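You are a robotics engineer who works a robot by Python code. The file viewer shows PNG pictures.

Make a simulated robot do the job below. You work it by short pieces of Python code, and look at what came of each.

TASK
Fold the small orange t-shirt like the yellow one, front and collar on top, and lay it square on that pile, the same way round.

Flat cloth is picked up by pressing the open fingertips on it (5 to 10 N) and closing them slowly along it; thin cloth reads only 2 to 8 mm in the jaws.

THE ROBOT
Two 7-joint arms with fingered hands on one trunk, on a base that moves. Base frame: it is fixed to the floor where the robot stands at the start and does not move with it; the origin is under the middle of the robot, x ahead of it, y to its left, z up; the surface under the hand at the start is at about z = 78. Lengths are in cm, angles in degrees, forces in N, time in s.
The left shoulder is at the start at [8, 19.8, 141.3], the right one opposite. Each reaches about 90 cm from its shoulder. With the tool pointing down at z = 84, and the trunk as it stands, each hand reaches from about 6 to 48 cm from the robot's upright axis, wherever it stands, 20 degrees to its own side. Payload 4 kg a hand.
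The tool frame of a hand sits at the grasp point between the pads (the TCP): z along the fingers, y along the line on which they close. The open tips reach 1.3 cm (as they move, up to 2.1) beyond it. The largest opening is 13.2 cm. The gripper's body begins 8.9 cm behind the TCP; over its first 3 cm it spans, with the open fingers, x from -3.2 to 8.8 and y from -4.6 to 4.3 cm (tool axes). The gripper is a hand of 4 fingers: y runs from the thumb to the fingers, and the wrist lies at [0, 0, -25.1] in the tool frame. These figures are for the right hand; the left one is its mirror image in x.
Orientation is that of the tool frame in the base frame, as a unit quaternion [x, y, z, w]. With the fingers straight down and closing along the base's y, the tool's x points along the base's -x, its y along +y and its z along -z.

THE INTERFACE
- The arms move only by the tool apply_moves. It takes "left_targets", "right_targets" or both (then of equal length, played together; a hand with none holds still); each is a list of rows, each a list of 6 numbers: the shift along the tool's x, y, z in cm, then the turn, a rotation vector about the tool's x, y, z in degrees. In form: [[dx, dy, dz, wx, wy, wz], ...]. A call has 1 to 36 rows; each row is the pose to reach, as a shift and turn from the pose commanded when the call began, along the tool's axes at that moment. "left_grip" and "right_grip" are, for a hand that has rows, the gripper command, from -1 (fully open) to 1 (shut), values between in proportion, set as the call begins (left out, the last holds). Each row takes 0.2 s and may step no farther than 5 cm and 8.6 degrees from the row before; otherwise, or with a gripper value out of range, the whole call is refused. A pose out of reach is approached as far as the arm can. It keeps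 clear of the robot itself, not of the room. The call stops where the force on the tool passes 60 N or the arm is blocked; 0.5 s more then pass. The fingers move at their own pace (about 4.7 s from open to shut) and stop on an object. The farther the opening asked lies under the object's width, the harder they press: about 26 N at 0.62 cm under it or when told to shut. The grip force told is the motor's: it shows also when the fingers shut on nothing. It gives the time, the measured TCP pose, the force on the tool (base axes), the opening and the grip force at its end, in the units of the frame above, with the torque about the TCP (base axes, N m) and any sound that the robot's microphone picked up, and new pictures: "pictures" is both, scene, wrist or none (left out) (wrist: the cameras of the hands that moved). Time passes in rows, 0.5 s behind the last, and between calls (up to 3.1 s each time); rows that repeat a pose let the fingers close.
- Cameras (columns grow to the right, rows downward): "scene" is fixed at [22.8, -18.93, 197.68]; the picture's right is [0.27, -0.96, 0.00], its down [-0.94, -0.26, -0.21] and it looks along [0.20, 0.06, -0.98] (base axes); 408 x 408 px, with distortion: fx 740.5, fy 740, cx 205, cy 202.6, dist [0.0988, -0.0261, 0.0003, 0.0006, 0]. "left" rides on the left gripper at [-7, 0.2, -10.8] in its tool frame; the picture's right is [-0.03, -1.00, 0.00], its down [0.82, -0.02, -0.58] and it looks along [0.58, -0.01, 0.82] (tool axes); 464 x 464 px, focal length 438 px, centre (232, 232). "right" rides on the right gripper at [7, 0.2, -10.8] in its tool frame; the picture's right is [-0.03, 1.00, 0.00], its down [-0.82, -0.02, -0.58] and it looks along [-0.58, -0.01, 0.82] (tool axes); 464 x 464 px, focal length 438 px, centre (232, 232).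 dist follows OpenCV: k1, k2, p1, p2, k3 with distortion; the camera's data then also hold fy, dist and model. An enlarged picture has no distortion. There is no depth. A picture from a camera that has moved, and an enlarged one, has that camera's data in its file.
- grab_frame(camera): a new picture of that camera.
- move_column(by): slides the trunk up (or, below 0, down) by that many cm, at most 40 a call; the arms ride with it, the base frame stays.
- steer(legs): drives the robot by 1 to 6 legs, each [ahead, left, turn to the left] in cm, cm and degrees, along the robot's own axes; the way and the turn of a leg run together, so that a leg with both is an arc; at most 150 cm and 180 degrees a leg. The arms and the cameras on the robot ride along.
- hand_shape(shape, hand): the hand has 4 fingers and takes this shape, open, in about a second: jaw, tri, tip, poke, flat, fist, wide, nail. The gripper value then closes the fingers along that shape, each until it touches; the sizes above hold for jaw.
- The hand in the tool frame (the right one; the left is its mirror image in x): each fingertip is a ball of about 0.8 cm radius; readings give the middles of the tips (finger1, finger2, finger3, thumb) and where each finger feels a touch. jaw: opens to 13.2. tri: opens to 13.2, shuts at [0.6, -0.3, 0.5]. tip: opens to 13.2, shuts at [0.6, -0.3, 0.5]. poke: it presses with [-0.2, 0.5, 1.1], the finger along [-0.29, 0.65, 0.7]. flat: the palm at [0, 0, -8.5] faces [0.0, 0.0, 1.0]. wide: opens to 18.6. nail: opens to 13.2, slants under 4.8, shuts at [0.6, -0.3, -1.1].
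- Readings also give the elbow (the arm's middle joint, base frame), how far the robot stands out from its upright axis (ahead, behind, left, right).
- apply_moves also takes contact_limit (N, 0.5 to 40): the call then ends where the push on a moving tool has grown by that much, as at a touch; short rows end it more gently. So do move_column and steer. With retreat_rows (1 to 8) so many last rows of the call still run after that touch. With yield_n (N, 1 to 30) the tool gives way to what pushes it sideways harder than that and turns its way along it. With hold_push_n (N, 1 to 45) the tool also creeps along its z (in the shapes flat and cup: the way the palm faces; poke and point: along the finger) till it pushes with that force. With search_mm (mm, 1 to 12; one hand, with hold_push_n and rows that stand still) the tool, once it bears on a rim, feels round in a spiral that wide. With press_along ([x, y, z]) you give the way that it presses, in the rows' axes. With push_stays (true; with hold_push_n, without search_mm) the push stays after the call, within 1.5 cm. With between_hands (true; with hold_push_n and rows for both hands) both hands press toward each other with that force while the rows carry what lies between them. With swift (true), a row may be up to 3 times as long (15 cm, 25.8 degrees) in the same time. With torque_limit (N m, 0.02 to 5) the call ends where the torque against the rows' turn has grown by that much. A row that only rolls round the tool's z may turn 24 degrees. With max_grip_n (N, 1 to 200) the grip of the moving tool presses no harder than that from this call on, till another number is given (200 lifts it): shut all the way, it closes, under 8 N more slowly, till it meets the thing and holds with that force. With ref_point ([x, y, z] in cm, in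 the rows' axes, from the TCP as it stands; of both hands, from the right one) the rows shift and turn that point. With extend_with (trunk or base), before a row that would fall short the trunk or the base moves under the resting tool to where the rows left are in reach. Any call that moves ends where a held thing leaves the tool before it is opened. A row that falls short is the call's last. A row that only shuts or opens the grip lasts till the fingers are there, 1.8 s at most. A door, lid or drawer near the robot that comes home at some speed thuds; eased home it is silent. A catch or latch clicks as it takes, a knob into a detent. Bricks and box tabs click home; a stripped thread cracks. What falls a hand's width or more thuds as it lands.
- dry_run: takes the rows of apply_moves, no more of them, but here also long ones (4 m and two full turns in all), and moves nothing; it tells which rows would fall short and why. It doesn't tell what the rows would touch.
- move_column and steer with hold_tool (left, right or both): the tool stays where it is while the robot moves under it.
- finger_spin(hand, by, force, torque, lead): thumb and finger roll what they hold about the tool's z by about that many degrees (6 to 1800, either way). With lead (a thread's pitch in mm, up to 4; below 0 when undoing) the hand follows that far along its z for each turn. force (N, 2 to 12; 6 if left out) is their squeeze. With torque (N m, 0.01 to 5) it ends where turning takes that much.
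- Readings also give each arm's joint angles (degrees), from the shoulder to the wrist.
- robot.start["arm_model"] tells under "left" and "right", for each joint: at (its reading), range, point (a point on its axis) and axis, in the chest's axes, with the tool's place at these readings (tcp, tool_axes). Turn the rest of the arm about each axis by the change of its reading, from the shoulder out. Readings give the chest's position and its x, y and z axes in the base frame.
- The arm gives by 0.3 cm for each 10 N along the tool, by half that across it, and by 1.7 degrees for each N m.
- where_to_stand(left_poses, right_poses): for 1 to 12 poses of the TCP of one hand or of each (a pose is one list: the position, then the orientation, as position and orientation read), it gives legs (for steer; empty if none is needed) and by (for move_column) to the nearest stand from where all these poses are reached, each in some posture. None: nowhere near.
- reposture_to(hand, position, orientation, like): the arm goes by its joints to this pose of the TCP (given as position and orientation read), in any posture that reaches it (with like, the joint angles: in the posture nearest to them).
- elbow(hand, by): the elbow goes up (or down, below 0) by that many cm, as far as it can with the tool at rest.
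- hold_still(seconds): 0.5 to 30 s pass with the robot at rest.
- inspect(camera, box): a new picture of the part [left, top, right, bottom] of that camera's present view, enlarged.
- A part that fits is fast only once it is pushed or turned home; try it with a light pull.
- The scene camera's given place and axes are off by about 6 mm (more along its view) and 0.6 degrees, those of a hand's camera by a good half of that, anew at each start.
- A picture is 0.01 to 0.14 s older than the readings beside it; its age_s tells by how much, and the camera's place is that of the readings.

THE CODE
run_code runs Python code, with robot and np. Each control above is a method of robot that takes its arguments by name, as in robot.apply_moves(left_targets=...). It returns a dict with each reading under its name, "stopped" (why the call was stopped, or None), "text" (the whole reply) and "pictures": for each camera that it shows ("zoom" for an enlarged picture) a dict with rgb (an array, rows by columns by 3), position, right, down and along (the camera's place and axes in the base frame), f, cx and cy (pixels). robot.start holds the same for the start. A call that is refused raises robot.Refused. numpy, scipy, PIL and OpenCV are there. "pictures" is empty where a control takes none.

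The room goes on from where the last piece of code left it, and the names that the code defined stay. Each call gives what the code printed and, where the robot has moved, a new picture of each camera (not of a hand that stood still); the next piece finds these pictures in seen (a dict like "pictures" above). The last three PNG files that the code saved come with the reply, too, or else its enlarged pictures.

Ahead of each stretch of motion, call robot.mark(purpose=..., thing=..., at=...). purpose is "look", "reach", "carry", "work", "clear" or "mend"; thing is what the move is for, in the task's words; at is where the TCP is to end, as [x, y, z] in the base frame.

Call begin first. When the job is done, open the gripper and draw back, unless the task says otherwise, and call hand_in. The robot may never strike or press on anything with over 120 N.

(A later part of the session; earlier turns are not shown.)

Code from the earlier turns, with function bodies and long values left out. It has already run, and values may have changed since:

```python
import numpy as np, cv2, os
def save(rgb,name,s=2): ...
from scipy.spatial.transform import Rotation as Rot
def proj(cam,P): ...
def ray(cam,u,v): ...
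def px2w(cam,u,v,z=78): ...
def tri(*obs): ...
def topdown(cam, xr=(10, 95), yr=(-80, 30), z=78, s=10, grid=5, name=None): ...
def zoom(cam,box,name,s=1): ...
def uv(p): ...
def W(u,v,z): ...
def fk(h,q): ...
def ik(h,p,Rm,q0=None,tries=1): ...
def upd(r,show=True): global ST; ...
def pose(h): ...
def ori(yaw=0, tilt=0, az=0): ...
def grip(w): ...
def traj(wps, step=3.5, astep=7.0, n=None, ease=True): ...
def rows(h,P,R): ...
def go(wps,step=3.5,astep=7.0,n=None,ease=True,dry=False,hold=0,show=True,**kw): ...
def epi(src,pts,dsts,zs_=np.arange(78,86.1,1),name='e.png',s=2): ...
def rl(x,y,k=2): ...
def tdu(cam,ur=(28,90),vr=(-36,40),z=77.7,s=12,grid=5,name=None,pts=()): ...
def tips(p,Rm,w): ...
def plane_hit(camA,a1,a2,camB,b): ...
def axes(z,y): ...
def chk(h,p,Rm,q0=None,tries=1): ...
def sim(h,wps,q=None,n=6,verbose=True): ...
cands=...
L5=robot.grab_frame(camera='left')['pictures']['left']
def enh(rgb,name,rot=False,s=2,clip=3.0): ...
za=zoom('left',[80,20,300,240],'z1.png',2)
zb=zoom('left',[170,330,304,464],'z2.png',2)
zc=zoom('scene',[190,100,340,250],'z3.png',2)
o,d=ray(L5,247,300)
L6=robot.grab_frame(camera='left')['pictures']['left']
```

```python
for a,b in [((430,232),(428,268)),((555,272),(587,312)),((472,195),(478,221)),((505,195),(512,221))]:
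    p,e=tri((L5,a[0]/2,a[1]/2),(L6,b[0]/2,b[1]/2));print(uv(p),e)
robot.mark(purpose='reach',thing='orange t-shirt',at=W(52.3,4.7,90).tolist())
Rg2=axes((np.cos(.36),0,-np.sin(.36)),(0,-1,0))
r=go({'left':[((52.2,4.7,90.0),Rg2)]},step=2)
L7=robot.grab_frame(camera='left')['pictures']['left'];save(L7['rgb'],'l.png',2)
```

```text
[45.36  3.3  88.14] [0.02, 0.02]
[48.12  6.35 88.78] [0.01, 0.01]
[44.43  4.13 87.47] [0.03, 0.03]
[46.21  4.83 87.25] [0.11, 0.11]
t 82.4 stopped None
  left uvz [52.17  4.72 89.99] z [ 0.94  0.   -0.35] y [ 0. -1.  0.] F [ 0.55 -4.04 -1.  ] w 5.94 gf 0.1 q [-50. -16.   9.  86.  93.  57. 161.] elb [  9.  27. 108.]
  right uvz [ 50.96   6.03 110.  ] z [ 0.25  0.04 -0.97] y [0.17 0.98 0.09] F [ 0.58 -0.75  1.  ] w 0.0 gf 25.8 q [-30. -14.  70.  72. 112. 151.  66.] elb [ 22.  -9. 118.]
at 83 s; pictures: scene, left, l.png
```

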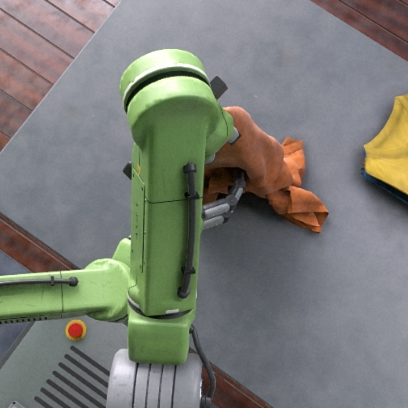

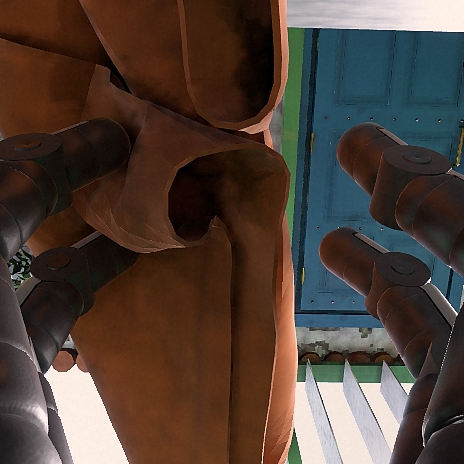

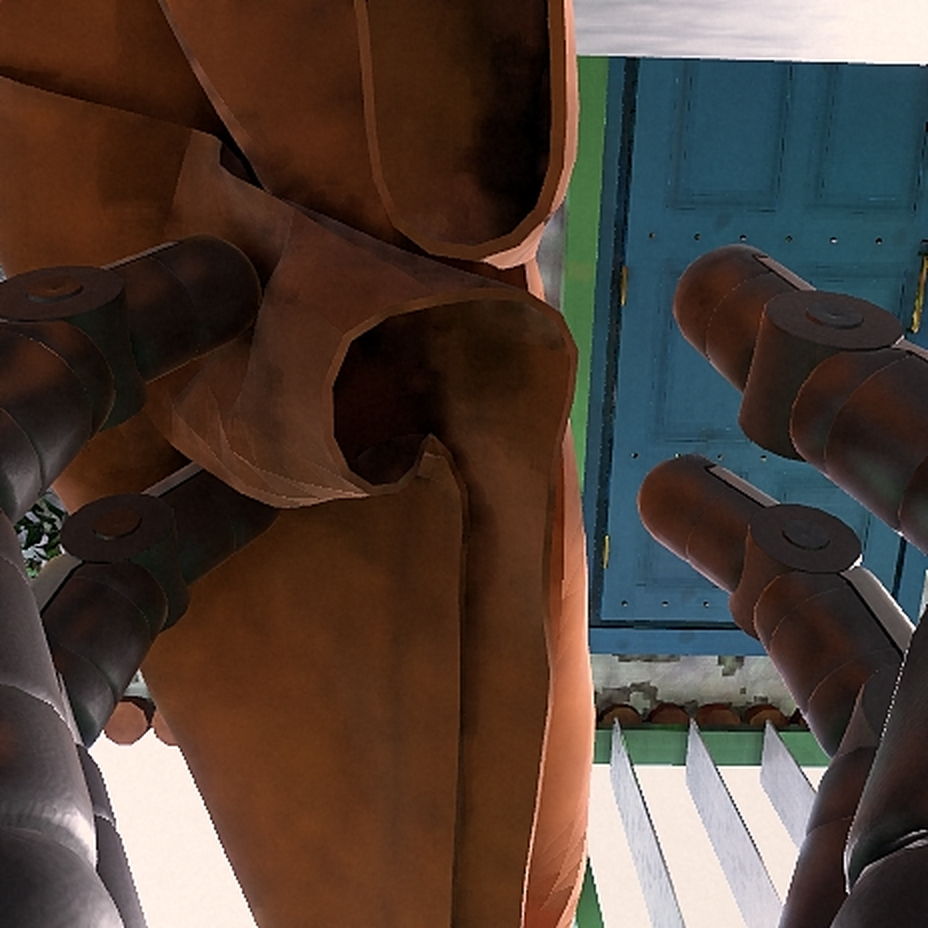

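```python
r=go({'left':[((49.4,4.6,91.2),None)]},step=1.5)
L8=robot.grab_frame(camera='left')['pictures']['left'];enh(L8['rgb'],'l.png',True,2,2)
zc=zoom('scene',[180,150,280,250],'z3.png',2)
```

```text
t 85.5 stopped None
  left uvz [49.41  4.55 91.23] z [ 0.94  0.   -0.35] y [ 0. -1.  0.] F [ 0.22 -3.1  -2.5 ] w 5.94 gf 0.0 q [-55. -20.  11.  90.  92.  63. 159.] elb [  8.  29. 108.]
  right uvz [ 50.95   6.05 110.  ] z [ 0.25  0.04 -0.97] y [0.17 0.98 0.09] F [ 0.54 -0.66  1.  ] w 0.0 gf 25.9 q [-30. -14.  70.  72. 112. 151.  66.] elb [ 22.  -9. 118.]
at 86 s; pictures: scene, left, l.png, z3.png
```

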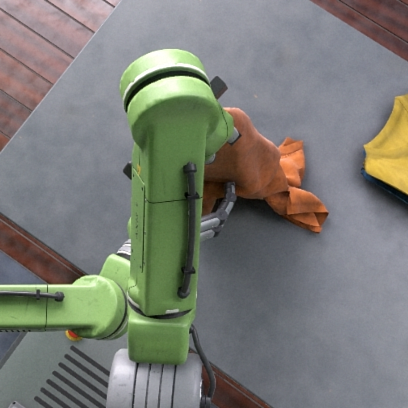

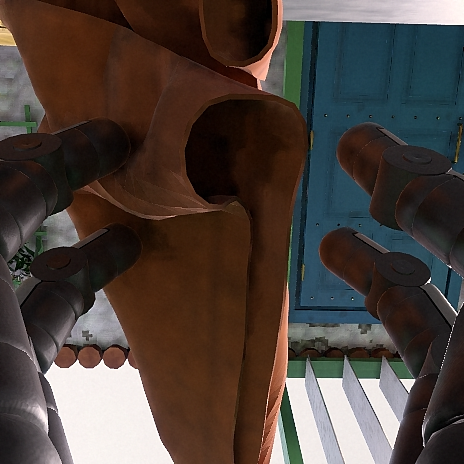

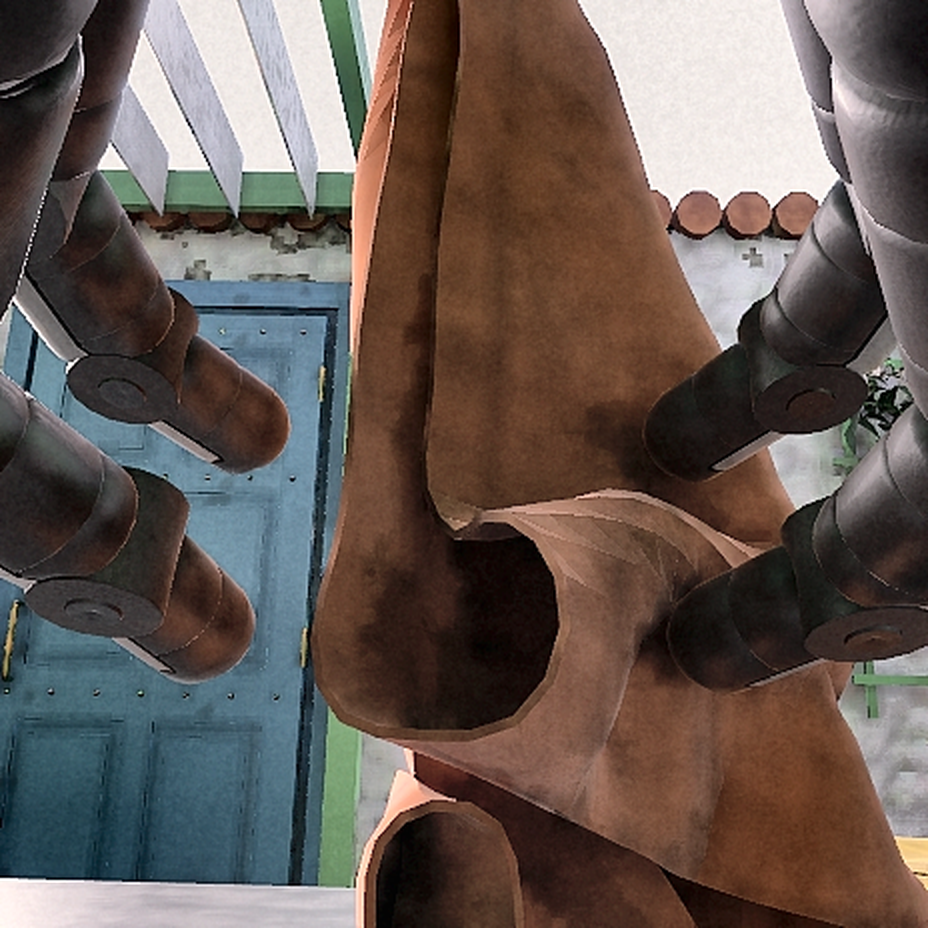

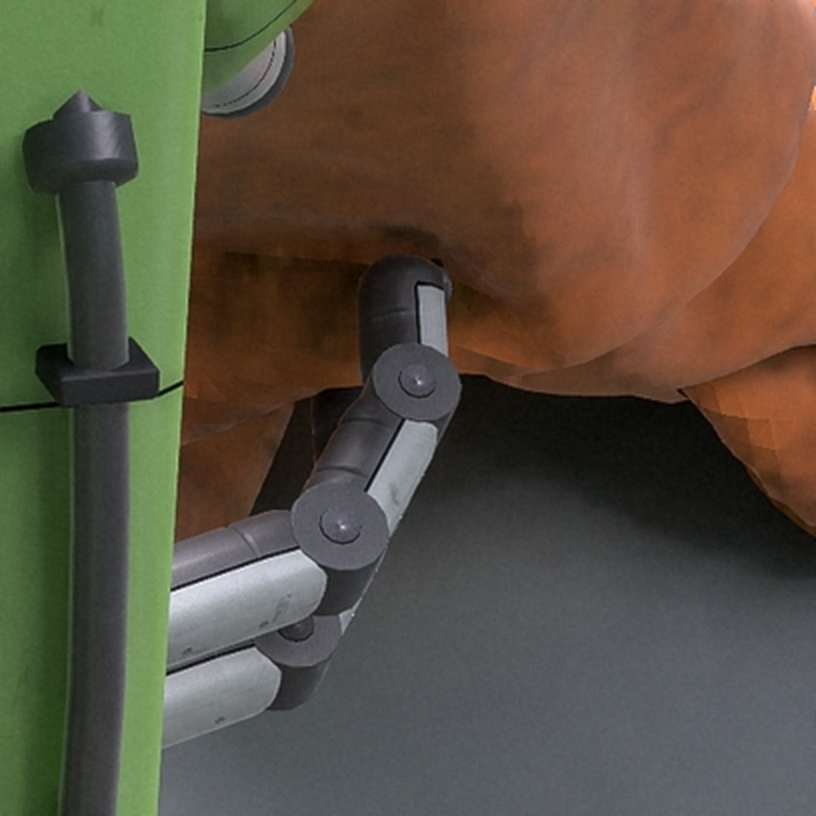

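```python
r=upd(robot.apply_moves(left_targets=[[0]*6]*3+[[0,0,0.3,0,0,0]]*9,left_grip=1))
print(r['left_fingertips'])
L8=robot.grab_frame(camera='left')['pictures']['left'];enh(L8['rgb'],'l.png',True,2,2)
```

```text
t 93.2 stopped None
  left uvz [49.67  4.57 91.13] z [ 0.94  0.   -0.35] y [ 0. -1.  0.] F [-0.76 -3.01 -2.  ] w 0.0 gf 26.0 q [-54. -19.  10.  90.  92.  62. 159.] elb [  9.  28. 108.]
  right uvz [ 50.96   6.04 110.  ] z [ 0.25  0.04 -0.97] y [0.17 0.98 0.09] F [ 0.48 -0.79  0.9 ] w 0.0 gf 25.9 q [-30. -14.  70.  72. 112. 151.  66.] elb [ 22.  -9. 118.]
[[-1.76, 1.14, 0.62], [1.76, 1.05, 0.6], [1.81, -0.59, 0.62], [-1.9, -0.37, 0.58]]
at 93 s; pictures: scene, left, l.png
```

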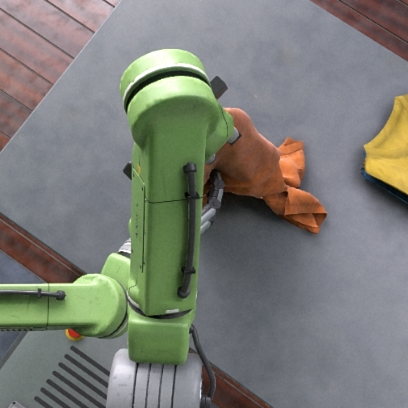

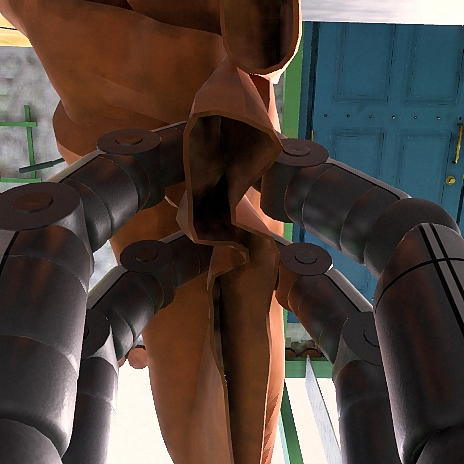

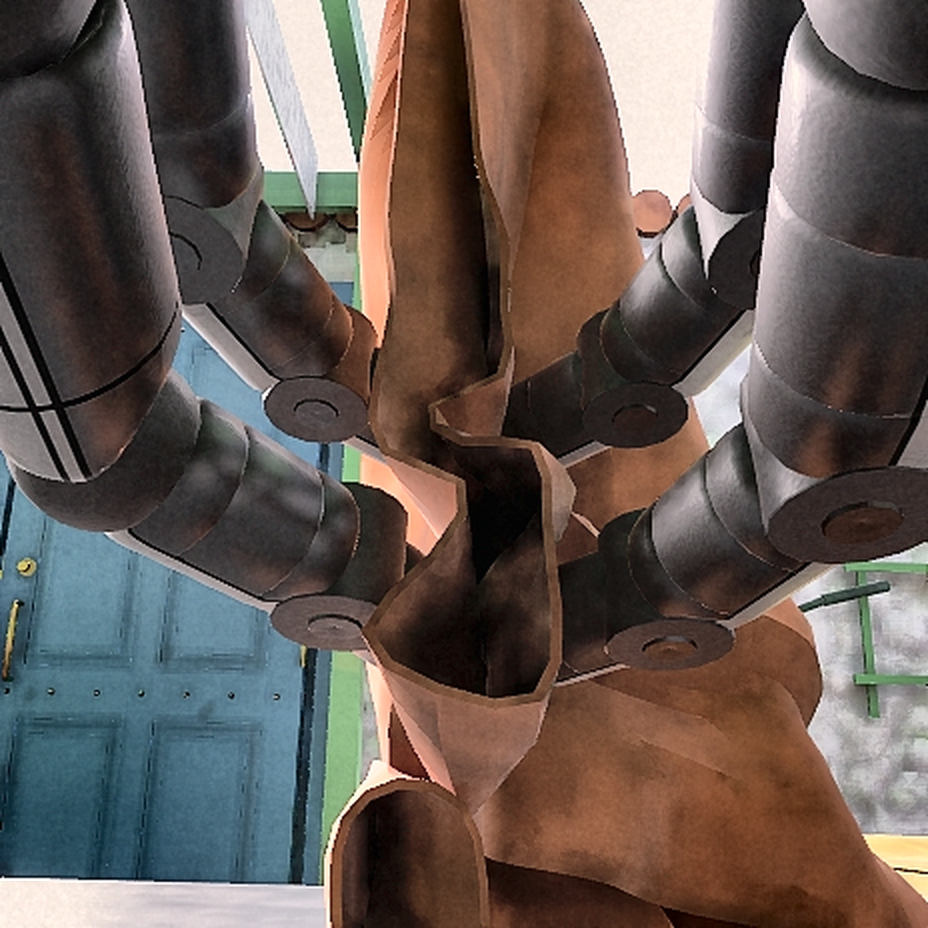

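```python
def axzx(z,x):
    z=W(*z);z/=np.linalg.norm(z);x=W(*x);x=x-z*(x@z);x/=np.linalg.norm(x)
    return Rot.from_matrix(np.c_[x,np.cross(z,x),z])
def at(p,Rm,off): return (tuple(uv(W(*p)-Rm.apply(off))),Rm)
oR=(-1.8,0,.5);oL=(1.8,0,.5)
def pin(h,off): p,r=pose(h);return uv(p+r.apply(off))
print(pin('right',oR),pin('left',oL),np.linalg.norm(pin('right',oR)-pin('left',oL)))
wp={'right':[at((52,1,113),ori(-10,22,10),oR),at((51,-3,118),ori(-10,35,12),oR),at((51,-4,124),ori(-10,45,15),oR)],
    'left':[at((51,11,99),axzx((.85,-.2,-.5),(.3,-.6,.7)),oL),at((51,13,111.5),axzx((.78,-.25,-.57),(0,-.92,.35)),oL),at((51,13.3,124),ori(90,48,-15),oL)]}
sim('left',wp['left']);sim('right',wp['right'])
r=go(wp,dry=True)
```

```text
[ 52.8    5.73 109.95] [50.77  4.57 92.64] 17.465566163138178
left [50.06 12.2  97.93] maxerr 0.0 end 0.0 q [-24. -43.  30. 107. 154.  41.  65.] elbow [  1.  29. 112.] wrist [ 29.  17. 110.]
left [ 50.65  14.79 111.11] maxerr 0.0 end 0.0 q [-11. -23.  14. 139. 160.  90.  -5.] elbow [  6.  26. 109.] wrist [ 31.  21. 125.]
left [ 50.79  15.16 123.99] maxerr 0.0 end 0.0 q [-13. -20.  56. 122. 127. 141. -41.] elbow [ 18.  23. 114.] wrist [ 33.  20. 141.]
right [ 50.16   1.3  112.83] maxerr 0.0 end 0.0 q [-26. -24.  73.  86. 113. 148.  62.] elbow [ 19. -11. 118.] wrist [ 41.  -0. 136.]
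right [ 49.24  -2.68 117.45] maxerr 0.0 end 0.0 q [-20. -31.  68. 107. 121. 140.  64.] elbow [ 16. -13. 116.] wrist [ 35.  -6. 138.]
right [ 49.35  -3.66 123.2 ] maxerr 0.0 end 0.0 q [-17. -31.  68. 116. 126. 138.  64.] elbow [ 16. -13. 116.] wrist [ 32.  -8. 141.]
17 rows: every row is in reach
left fingertips at the last pose, as now bent (base frame): [[53.3, -0.5, 122.4], [51.9, -3.8, 123.2], [53.0, -4.0, 124.3], [54.3, -0.6, 123.5]]
right fingertips at the last pose, as now bent (base frame): [[45.0, -18.2, 121.7], [47.2, -19.8, 124.1], [46.5, -21.2, 123.7], [44.6, -19.0, 121.5]]
at 96 s; pictures: scene
```

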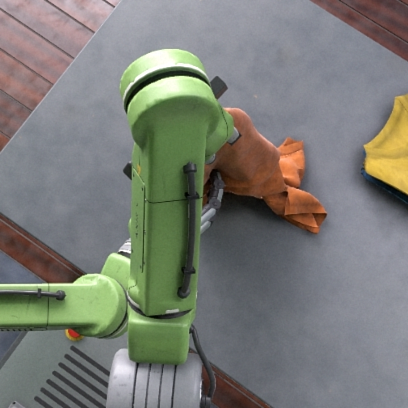

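```python
robot.mark(purpose='work',thing='orange t-shirt',at=W(51,14,124).tolist())
r=go(wp,step=2.2,astep=5.5)
print(r['left_fingertips'],r['right_fingertips'])
zc=zoom('scene',[110,40,370,300],'z3.png',2.2)
```

```text
t 101.4 stopped None
  left uvz [ 50.78  15.35 123.85] z [ 0.72 -0.2  -0.67] y [-0.69 -0.08 -0.72] F [ 0.26 -4.14 -1.5 ] w 0.0 gf 26.5 q [-12. -32.  68. 115. 136. 130. -33.] elb [ 15.  24. 116.]
  right uvz [ 49.33  -3.69 123.21] z [ 0.68  0.19 -0.71] y [0.05 0.95 0.3 ] F [2.05 0.49 1.1 ] w 0.0 gf 25.8 q [-17. -32.  67. 117. 128. 136.  65.] elb [ 15. -14. 116.]
[[-1.76, 1.14, 0.62], [1.76, 1.05, 0.6], [1.81, -0.59, 0.62], [-2.03, -0.27, 0.59]] [[1.78, 0.59, 0.74], [-1.82, 0.56, 0.62], [-1.84, -0.89, 0.54], [1.89, -0.29, 0.55]]
at 102 s; pictures: scene, right, left, z3.png
```

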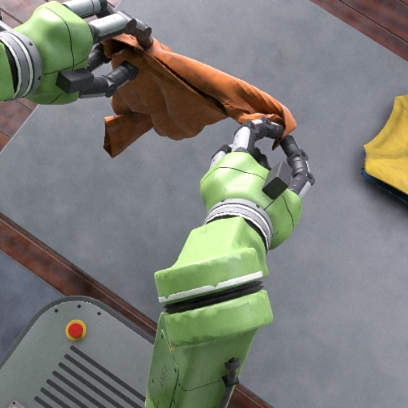

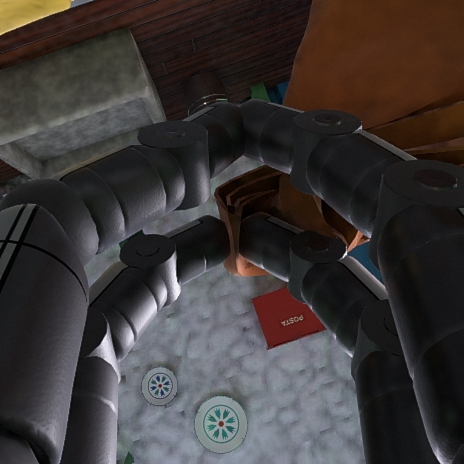

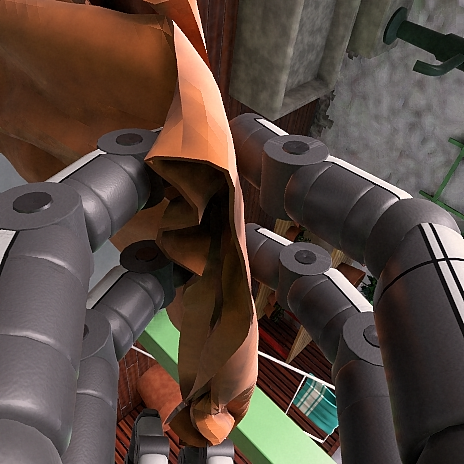

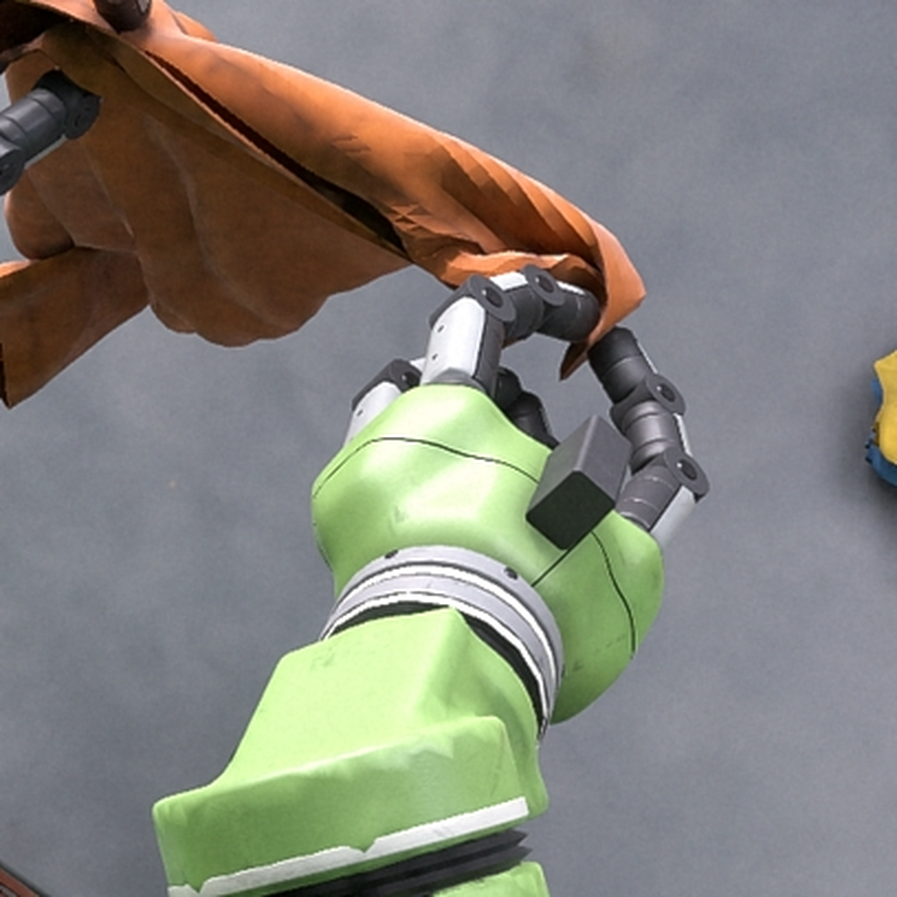

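```python
zc=zoom('scene',[90,30,250,190],'z1.png',2.2);enh(zc['rgb'],'z1.png',False,2.2,1.5)
zl=zoom('left',[0,0,260,260],'z2.png',2)
```

```text
at 105 s; pictures: z1.png, z2.png
```

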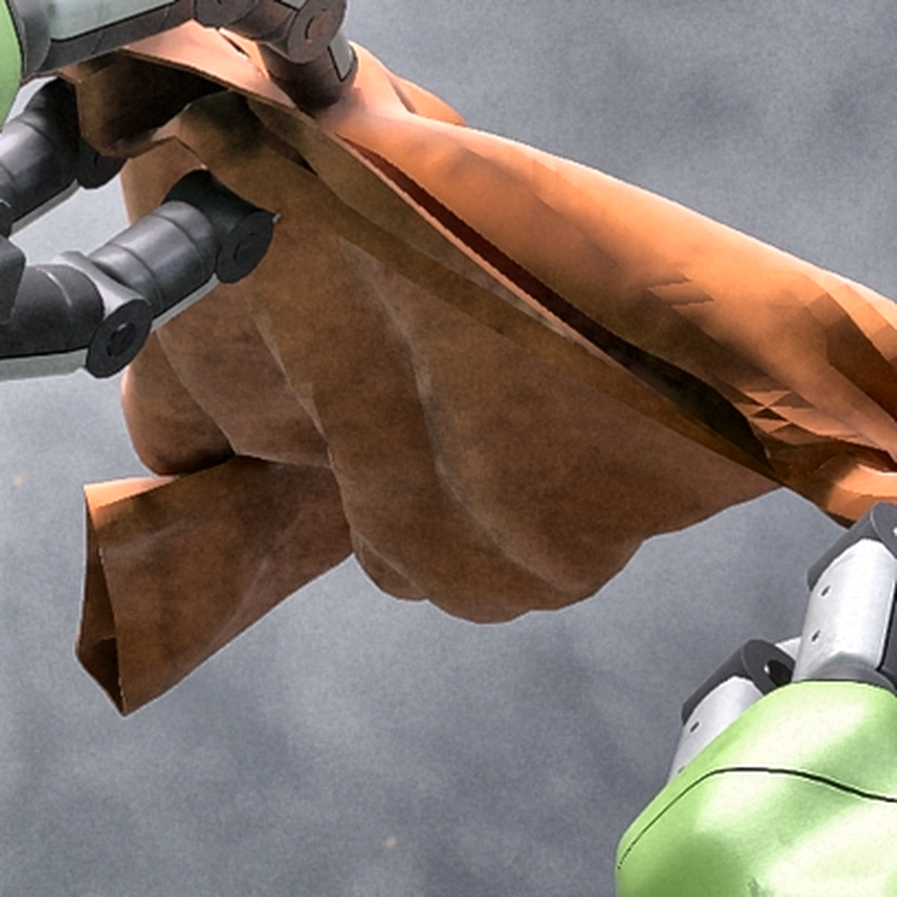

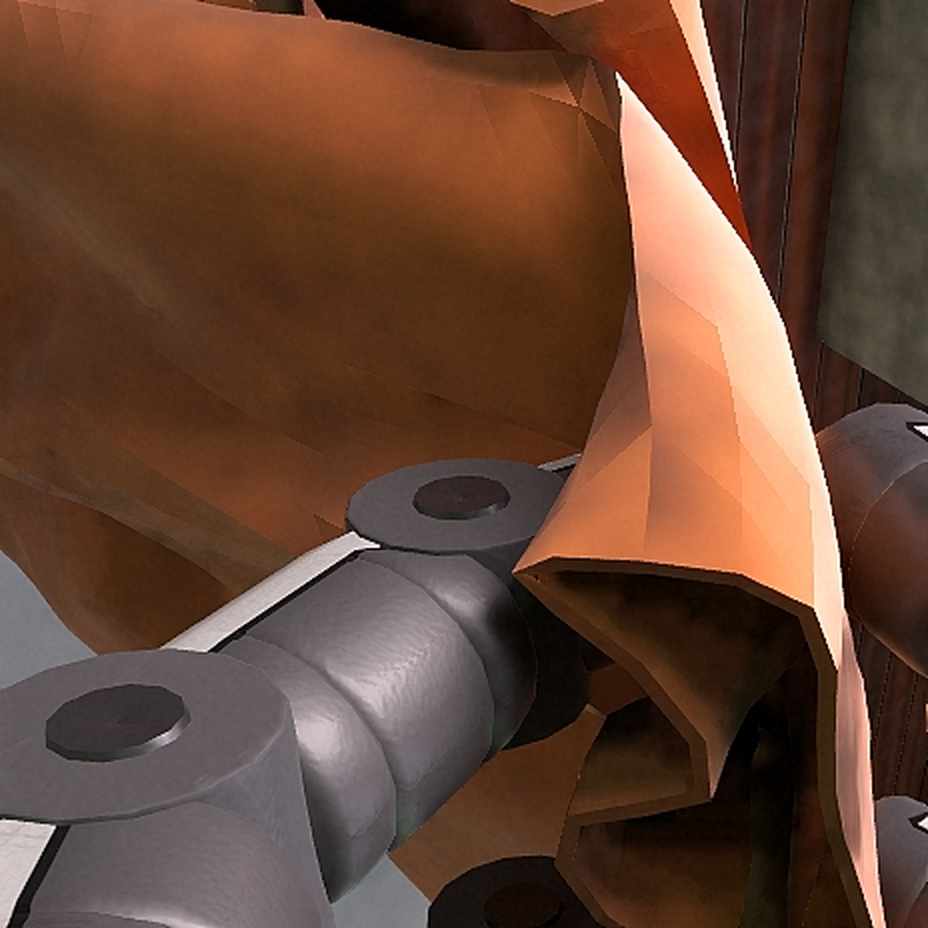

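```python
for a in [(490,620),(640,545),(780,490),(125,712),(85,487),(350,555),(125,400),(330,465)]:
    o,d=ray(zc,a[0]/2.2,a[1]/2.2)
    print(a,[uv(o+d*(z-o[2])/d[2]).round(1)[:2] for z in (78,85,92,100,110)])
```

```text
(490, 620) [array([55., 14.]), array([53.4, 12.6]), array([51.8, 11.1]), array([50. ,  9.5]), array([47.7,  7.5])]
(640, 545) [array([59.5, 11.6]), array([57.7, 10.3]), array([55.8,  9.1]), array([53.7,  7.6]), array([51. ,  5.7])]
(780, 490) [array([63.4,  9.1]), array([61.3,  8. ]), array([59.2,  6.9]), array([56.8,  5.5]), array([53.8,  3.9])]
(125, 712) [array([46.5, 21.3]), array([45.4, 19.5]), array([44.3, 17.6]), array([43.1, 15.5]), array([41.5, 12.8])]
(85, 487) [array([51.5, 26.5]), array([50.1, 24.3]), array([48.7, 22.1]), array([47.1, 19.7]), array([45.2, 16.6])]
(350, 555) [array([54.3, 18.6]), array([52.8, 16.9]), array([51.2, 15.2]), array([49.4, 13.3]), array([47.2, 10.9])]
(125, 400) [array([54.4, 27.1]), array([52.9, 24.9]), array([51.3, 22.7]), array([49.5, 20.2]), array([47.3, 17.1])]
(330, 465) [array([56.3, 20.8]), array([54.6, 19. ]), array([52.9, 17.1]), array([51., 15.]), array([48.7, 12.4])]
at 105 s; pictures: none, as the robot has not moved
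```

```python
def pair(c,ang,d=17.3):
    e=np.array([-np.sin(np.radians(ang)),np.cos(np.radians(ang)),0])*d/2
    return np.array(c)+e,np.array(c)-e
W_=[((49,-5,124),-40,(50,48,-45),(-35,42,30)),
    ((48,-16,122),-85,(5,45,-70),(-70,40,45)),
    ((49,-8,108),-90,(0,35,-80),(-80,20,60)),
    ((50.5,8,92),-90,(0,30,-85),(-85,15,75)),
    ((52,27,82),-90,(0,30,-80),(-85,20,80))]
def mk(W_,d=17.3):
    wp={'left':[],'right':[]}
    for c,a,ol,orr in W_:
        pl,pr=pair(c,a,d);wp['left'].append(at(pl,ori(*ol),oL));wp['right'].append(at(pr,ori(*orr),oR))
    return wp
wp=mk(W_)
sim('left',wp['left']);sim('right',wp['right'])
r=go(wp,dry=True)
```

```text
left [ 55.49   3.23 124.22] maxerr 0.0 end 0.0 q [-16. -12.  65.  93. 158. 126. -56.] elbow [ 23.  22. 118.] wrist [ 42.  16. 141.]
left [ 58.24 -14.63 122.68] maxerr 0.0 end 0.0 q [-30.  42.  -1. 100. 162. 129. -86.] elbow [ 33.  13. 119.] wrist [ 52.   2. 140.]
left [ 59.39  -7.66 108.59] maxerr 0.9 end 0.9 q [ -23.   40.  -12.   96.  162.  129. -102.] elbow [ 31.  16. 116.] wrist [ 57.   6. 130.]
left [60.93  8.27 92.51] maxerr 3.4 end 3.4 q [  -7.   32.  -12.   84.  162.  123. -121.] elbow [ 29.  23. 113.] wrist [ 60.  19. 117.]
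left [62.4  27.29 82.59] maxerr 6.9 end 6.9 q [  13.   35.  -12.   67.  162.  115. -142.] elbow [ 30.  29. 114.] wrist [ 60.  37. 110.]
right [ 41.84 -10.66 123.86] maxerr 0.0 end 0.0 q [ 16. -46.  75. 124. 142. 160.  64.] elbow [ 11. -15. 117.] wrist [ 27. -19. 143.]
right [ 38.41 -15.42 122.87] maxerr 1.8 end 1.8 q [ 36. -64.  92. 109. 154. 162.  82.] elbow [  8. -12. 121.] wrist [ 27. -26. 141.]
right [ 39.91  -6.45 108.94] maxerr 0.9 end 0.0 q [ -1. -50.  74. 103. 133. 154. 116.] elbow [  9. -15. 117.] wrist [ 36. -14. 133.]
right [41.64  9.61 92.92] maxerr 0.0 end 0.0 q [-32. -19.  38.  89. 149. 120. 169.] elbow [ 15. -13. 111.] wrist [ 40.   3. 117.]
right [43.15 28.52 83.06] maxerr 10.0 end 10.0 q [-41.  29. -12.  78. 162. 106. 170.] elbow [ 24.  -4. 112.] wrist [ 47.  17. 111.]
33 rows: left hand would fall short: row 18, 19, 20, 21, 22, 23, 24, 25, 26, 27, 28, 29, 30, 31, 32, 33 (row 18: joint 5 at its end (1 is at the shoulder); short by 1.0 cm and 1.0 degrees; another posture of the arm reaches the last pose; with extend_with the robot looks for a place from which the rows are in reach)
right hand would fall short: row 6, 7, 8, 9, 10, 11, 12, 13, 14, 15, 16, 17, 27, 28, 29, 30, 31, 32, 33 (row 6: the arm would meet the robot's body; short by 1.2 cm and 4.0 degrees; another posture of the arm reaches the last pose; with extend_with the robot looks for a place from which the rows are in reach)
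left fingertips at the last pose, as now bent (base frame): [[70.0, 5.6, 81.9], [66.6, 6.6, 81.6], [66.1, 5.3, 82.4], [69.8, 4.4, 82.6]]
right fingertips at the last pose, as now bent (base frame): [[51.4, 14.6, 83.0], [50.6, 11.2, 81.8], [49.1, 11.6, 81.8], [50.5, 14.7, 83.1]]
at 107 s; pictures: scene
```

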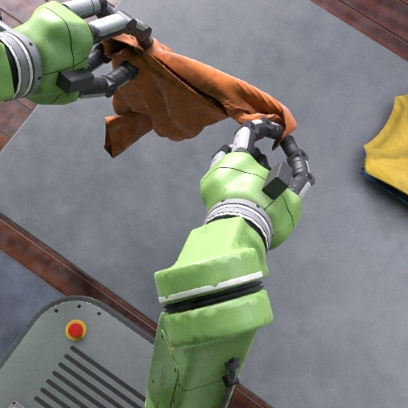

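```python
W_=[((62,7,124),0,(90,50,-8),(-50,50,15)),
    ((70,8,119),0,(90,48,-5),(-85,48,15)),
    ((65,8,105),0,(90,35,-5),(-95,35,20)),
    ((52,8,90),0,(90,20,-5),(-95,20,30)),
    ((33,8,82),0,(90,8,-5),(-90,14,50))]
wp=mk(W_)
sim('left',wp['left']);sim('right',wp['right'])
r=go(wp,dry=True)
```

```text
left [ 61.71  17.49 124.13] maxerr 0.0 end 0.0 q [ -9. -12.  62.  96. 140. 118. -32.] elbow [ 23.  23. 117.] wrist [ 43.  20. 140.]
left [ 69.68  18.48 119.22] maxerr 0.0 end 0.0 q [ -7.   1.  51.  83. 146. 105. -27.] elbow [ 27.  23. 117.] wrist [ 51.  20. 136.]
left [ 64.74  18.47 105.32] maxerr 0.0 end 0.0 q [ -8.  -7.  45.  82. 147. 102. -25.] elbow [ 22.  23. 114.] wrist [ 50.  20. 126.]
left [51.84 18.46 90.42] maxerr 0.0 end 0.0 q [-10. -22.  38.  86. 148. 100. -21.] elbow [ 13.  24. 111.] wrist [ 43.  19. 114.]
left [32.93 18.46 82.47] maxerr 0.0 end 0.0 q [-19. -43.  33.  99. 149.  96. -11.] elbow [  1.  28. 112.] wrist [ 29.  19. 107.]
right [ 60.74  -0.3  123.74] maxerr 0.0 end 0.0 q [-17.  -4.  49. 104. 135. 123. 113.] elbow [ 24. -11. 115.] wrist [ 42.  -5. 140.]
right [ 69.38   1.02 119.57] maxerr 0.0 end 0.0 q [-15.  12.  34.  92. 144. 110. 155.] elbow [ 29. -10. 116.] wrist [ 51.  -4. 136.]
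right [ 64.76   1.   105.85] maxerr 0.0 end 0.0 q [-15.   5.  27.  91. 148. 108. 167.] elbow [ 25. -11. 113.] wrist [ 51.  -4. 126.]
right [51.95  1.03 90.82] maxerr 0.0 end 0.0 q [-19.   6.  -8. 111. 149. 108. 170.] elbow [ 16. -13. 108.] wrist [ 45.  -3. 114.]
right [32.9   1.03 82.82] maxerr 2.9 end 2.9 q [-23. -16. -12. 123. 158. 101. 170.] elbow [  3. -19. 109.] wrist [ 31.  -6. 108.]
31 rows: right hand would fall short: row 27, 28, 29, 30, 31 (row 27: joint 7 at its end (1 is at the shoulder); short by 3.3 cm and 1.0 degrees; another posture of the arm reaches the last pose; with extend_with the robot looks for a place from which the rows are in reach)
left fingertips at the last pose, as now bent (base frame): [[36.9, 8.7, 81.7], [35.8, 5.3, 81.8], [37.3, 4.8, 82.0], [38.3, 8.5, 81.9]]
right fingertips at the last pose, as now bent (base frame): [[32.8, -8.2, 82.5], [31.7, -11.5, 81.8], [30.3, -11.1, 81.8], [31.9, -7.9, 82.6]]
at 109 s; pictures: scene
```

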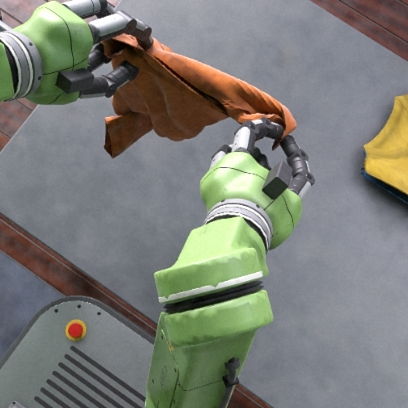

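```python
W_=[((62,7,124),0,(90,50,-8),(-50,50,15)),
    ((70,8,119),0,(90,48,-5),(-85,48,15)),
    ((65,8,105),0,(90,35,-5),(-85,35,20)),
    ((52,8,90),0,(90,22,-5),(-80,22,30)),
    ((32,8,82),0,(90,12,-5),(-70,15,45))]
wp=mk(W_)
r=go(wp,dry=True)
if 'every row' in r['text']:
    robot.mark(purpose='work',thing='orange t-shirt',at=W(32,8,82).tolist())
    r=go(wp,step=3.2,astep=7)
    print(r['left_fingertips'],r['right_fingertips'])
    S1=robot.grab_frame(camera='scene')['pictures']['scene']
    zc=zoom('scene',[60,20,340,300],'z1.png',2.4)
```

```text
31 rows: every row is in reach
left fingertips at the last pose, as now bent (base frame): [[36.0, 9.1, 81.6], [34.9, 5.6, 81.7], [36.4, 5.1, 82.0], [37.3, 8.8, 81.9]]
right fingertips at the last pose, as now bent (base frame): [[30.7, -7.4, 82.3], [30.8, -11.0, 81.9], [29.3, -11.0, 81.7], [29.8, -7.5, 82.3]]
t 118.6 stopped None
  left uvz [32.02 18.44 82.49] z [ 0.21 -0.01 -0.98] y [-0.98 -0.   -0.21] F [-0.34 -0.54 -1.  ] w 0.0 gf 26.0 q [-22. -46.  29. 103. 150.  89.  -4.] elb [ -1.  30. 113.]
  right uvz [31.43  0.99 82.64] z [ 0.19  0.18 -0.97] y [0.92 0.32 0.24] F [ 0.8  -0.47  1.7 ] w 0.0 gf 25.8 q [-36. -33.  12. 111. 156.  90. 170.] elb [  2. -22. 110.]
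[[-1.8, 1.09, 0.74], [1.84, 0.97, 0.77], [1.83, -0.51, 0.57], [-2.03, -0.27, 0.59]] [[1.78, 0.59, 0.74], [-1.81, 0.6, 0.62], [-1.85, -0.95, 0.55], [1.89, -0.29, 0.55]]
at 119 s; pictures: scene, right, left, z1.png
```

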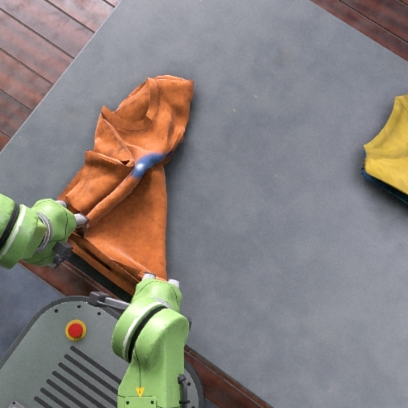

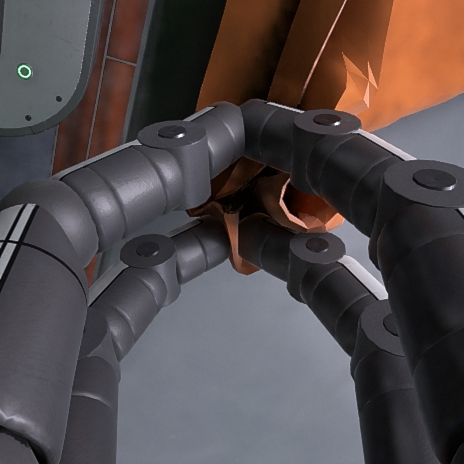

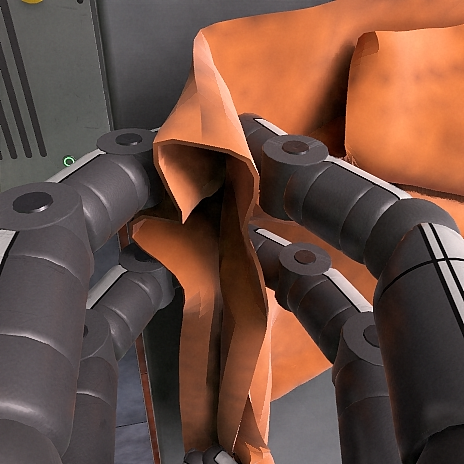

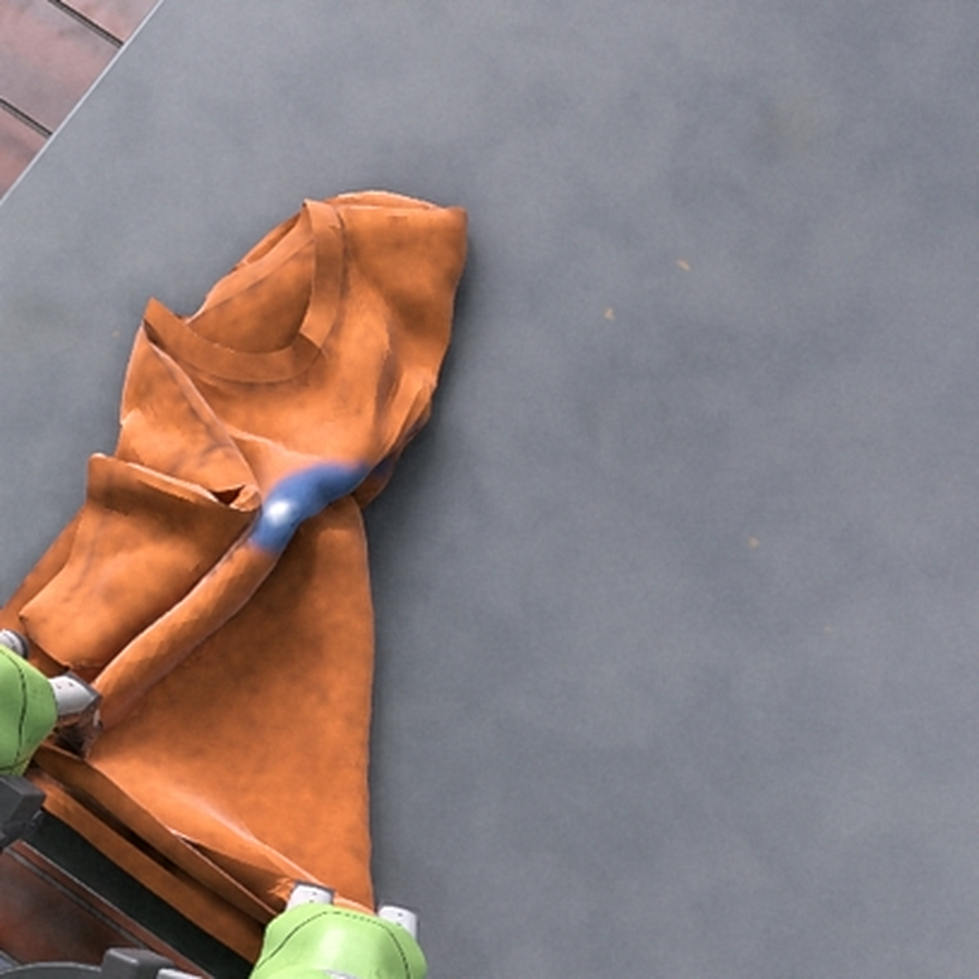

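```python
zc2=zoom('scene',[70,60,210,200],'z1.png',2.4)
tdu(zc2,(42,78),(2,36),z=79,s=28,grid=2,name='t1.png')
```

```text
at 121 s; pictures: z1.png, t1.png
```

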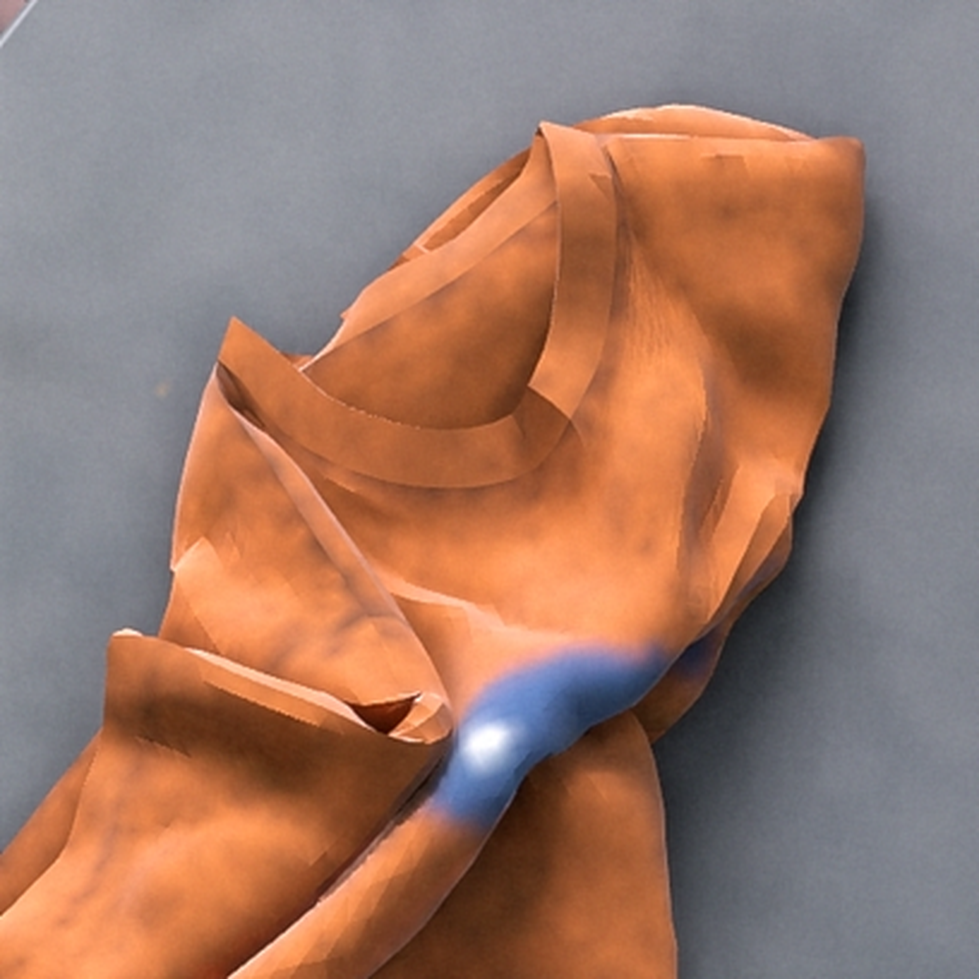

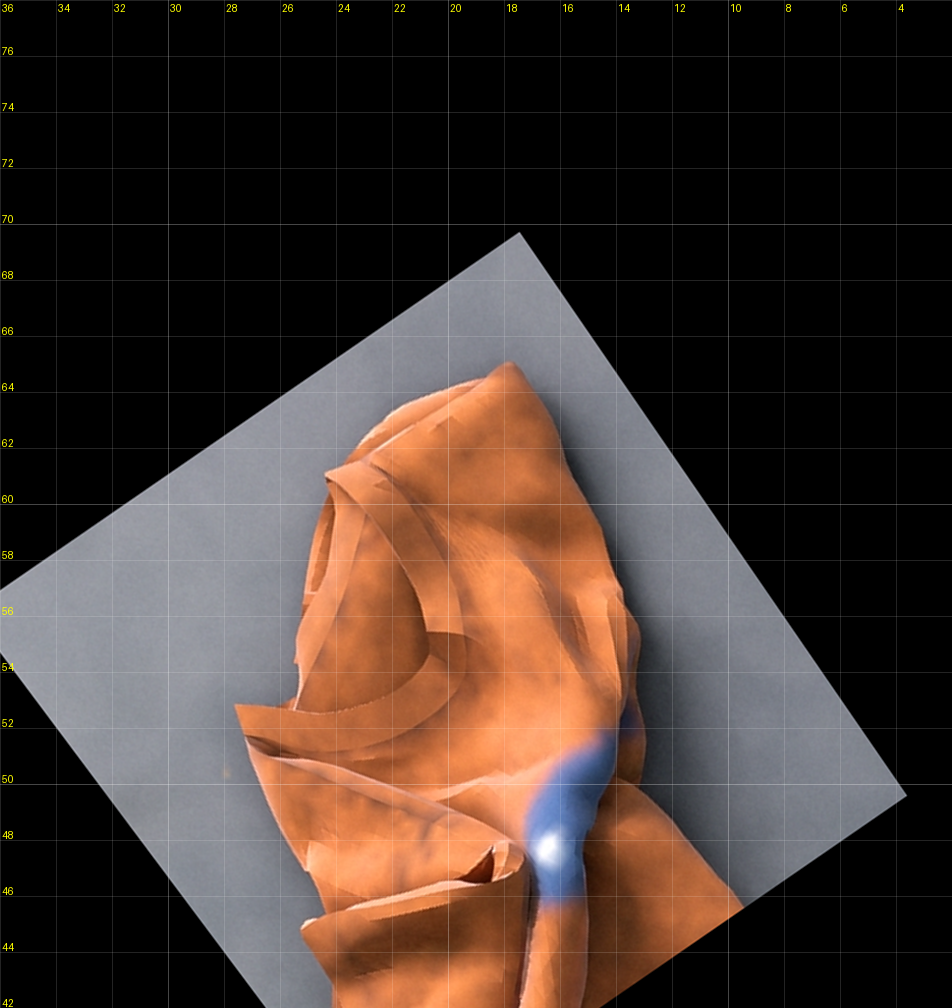

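```python
robot.mark(purpose='clear',thing='orange t-shirt',at=W(30,-4,88).tolist())
r=go({'left':[((32,18.4,81.3),None)],'right':[((31.4,1,81.5),None)]},n=2,hold=4,left_grip=grip(4),right_grip=grip(4),show=False)
wp={'left':[((31.5,19,87),None),((36,23,93),ori(140,8,0))],'right':[((31,0,86.5),ori(-60,10,45)),((29.5,-3,88),ori(-5,0,0))]}
r=go(wp,left_grip=grip(5.5),right_grip=grip(5.5))
R9=robot.grab_frame(camera='right')['pictures']['right'];save(R9['rgb'][::-1,::-1],'r.png',2)
```

```text
t 125.3 stopped None
  left uvz [36.1  23.07 93.03] z [ 0.14 -0.   -0.99] y [-0.64 -0.77 -0.09] F [-0.04 -2.34 -1.  ] w 5.39 gf 0.0 q [ -5. -45.  43. 109. 137. 122.  12.] elb [  2.  25. 113.]
  right uvz [29.54 -2.9  88.02] z [-0.  0. -1.] y [0.09 1.   0.  ] F [-0.67  0.4  -0.2 ] w 5.5 gf 0.0 q [-33. -38.  29. 109. 136. 125.  84.] elb [  4. -20. 111.]
at 125 s; pictures: scene, right, left, r.png
```

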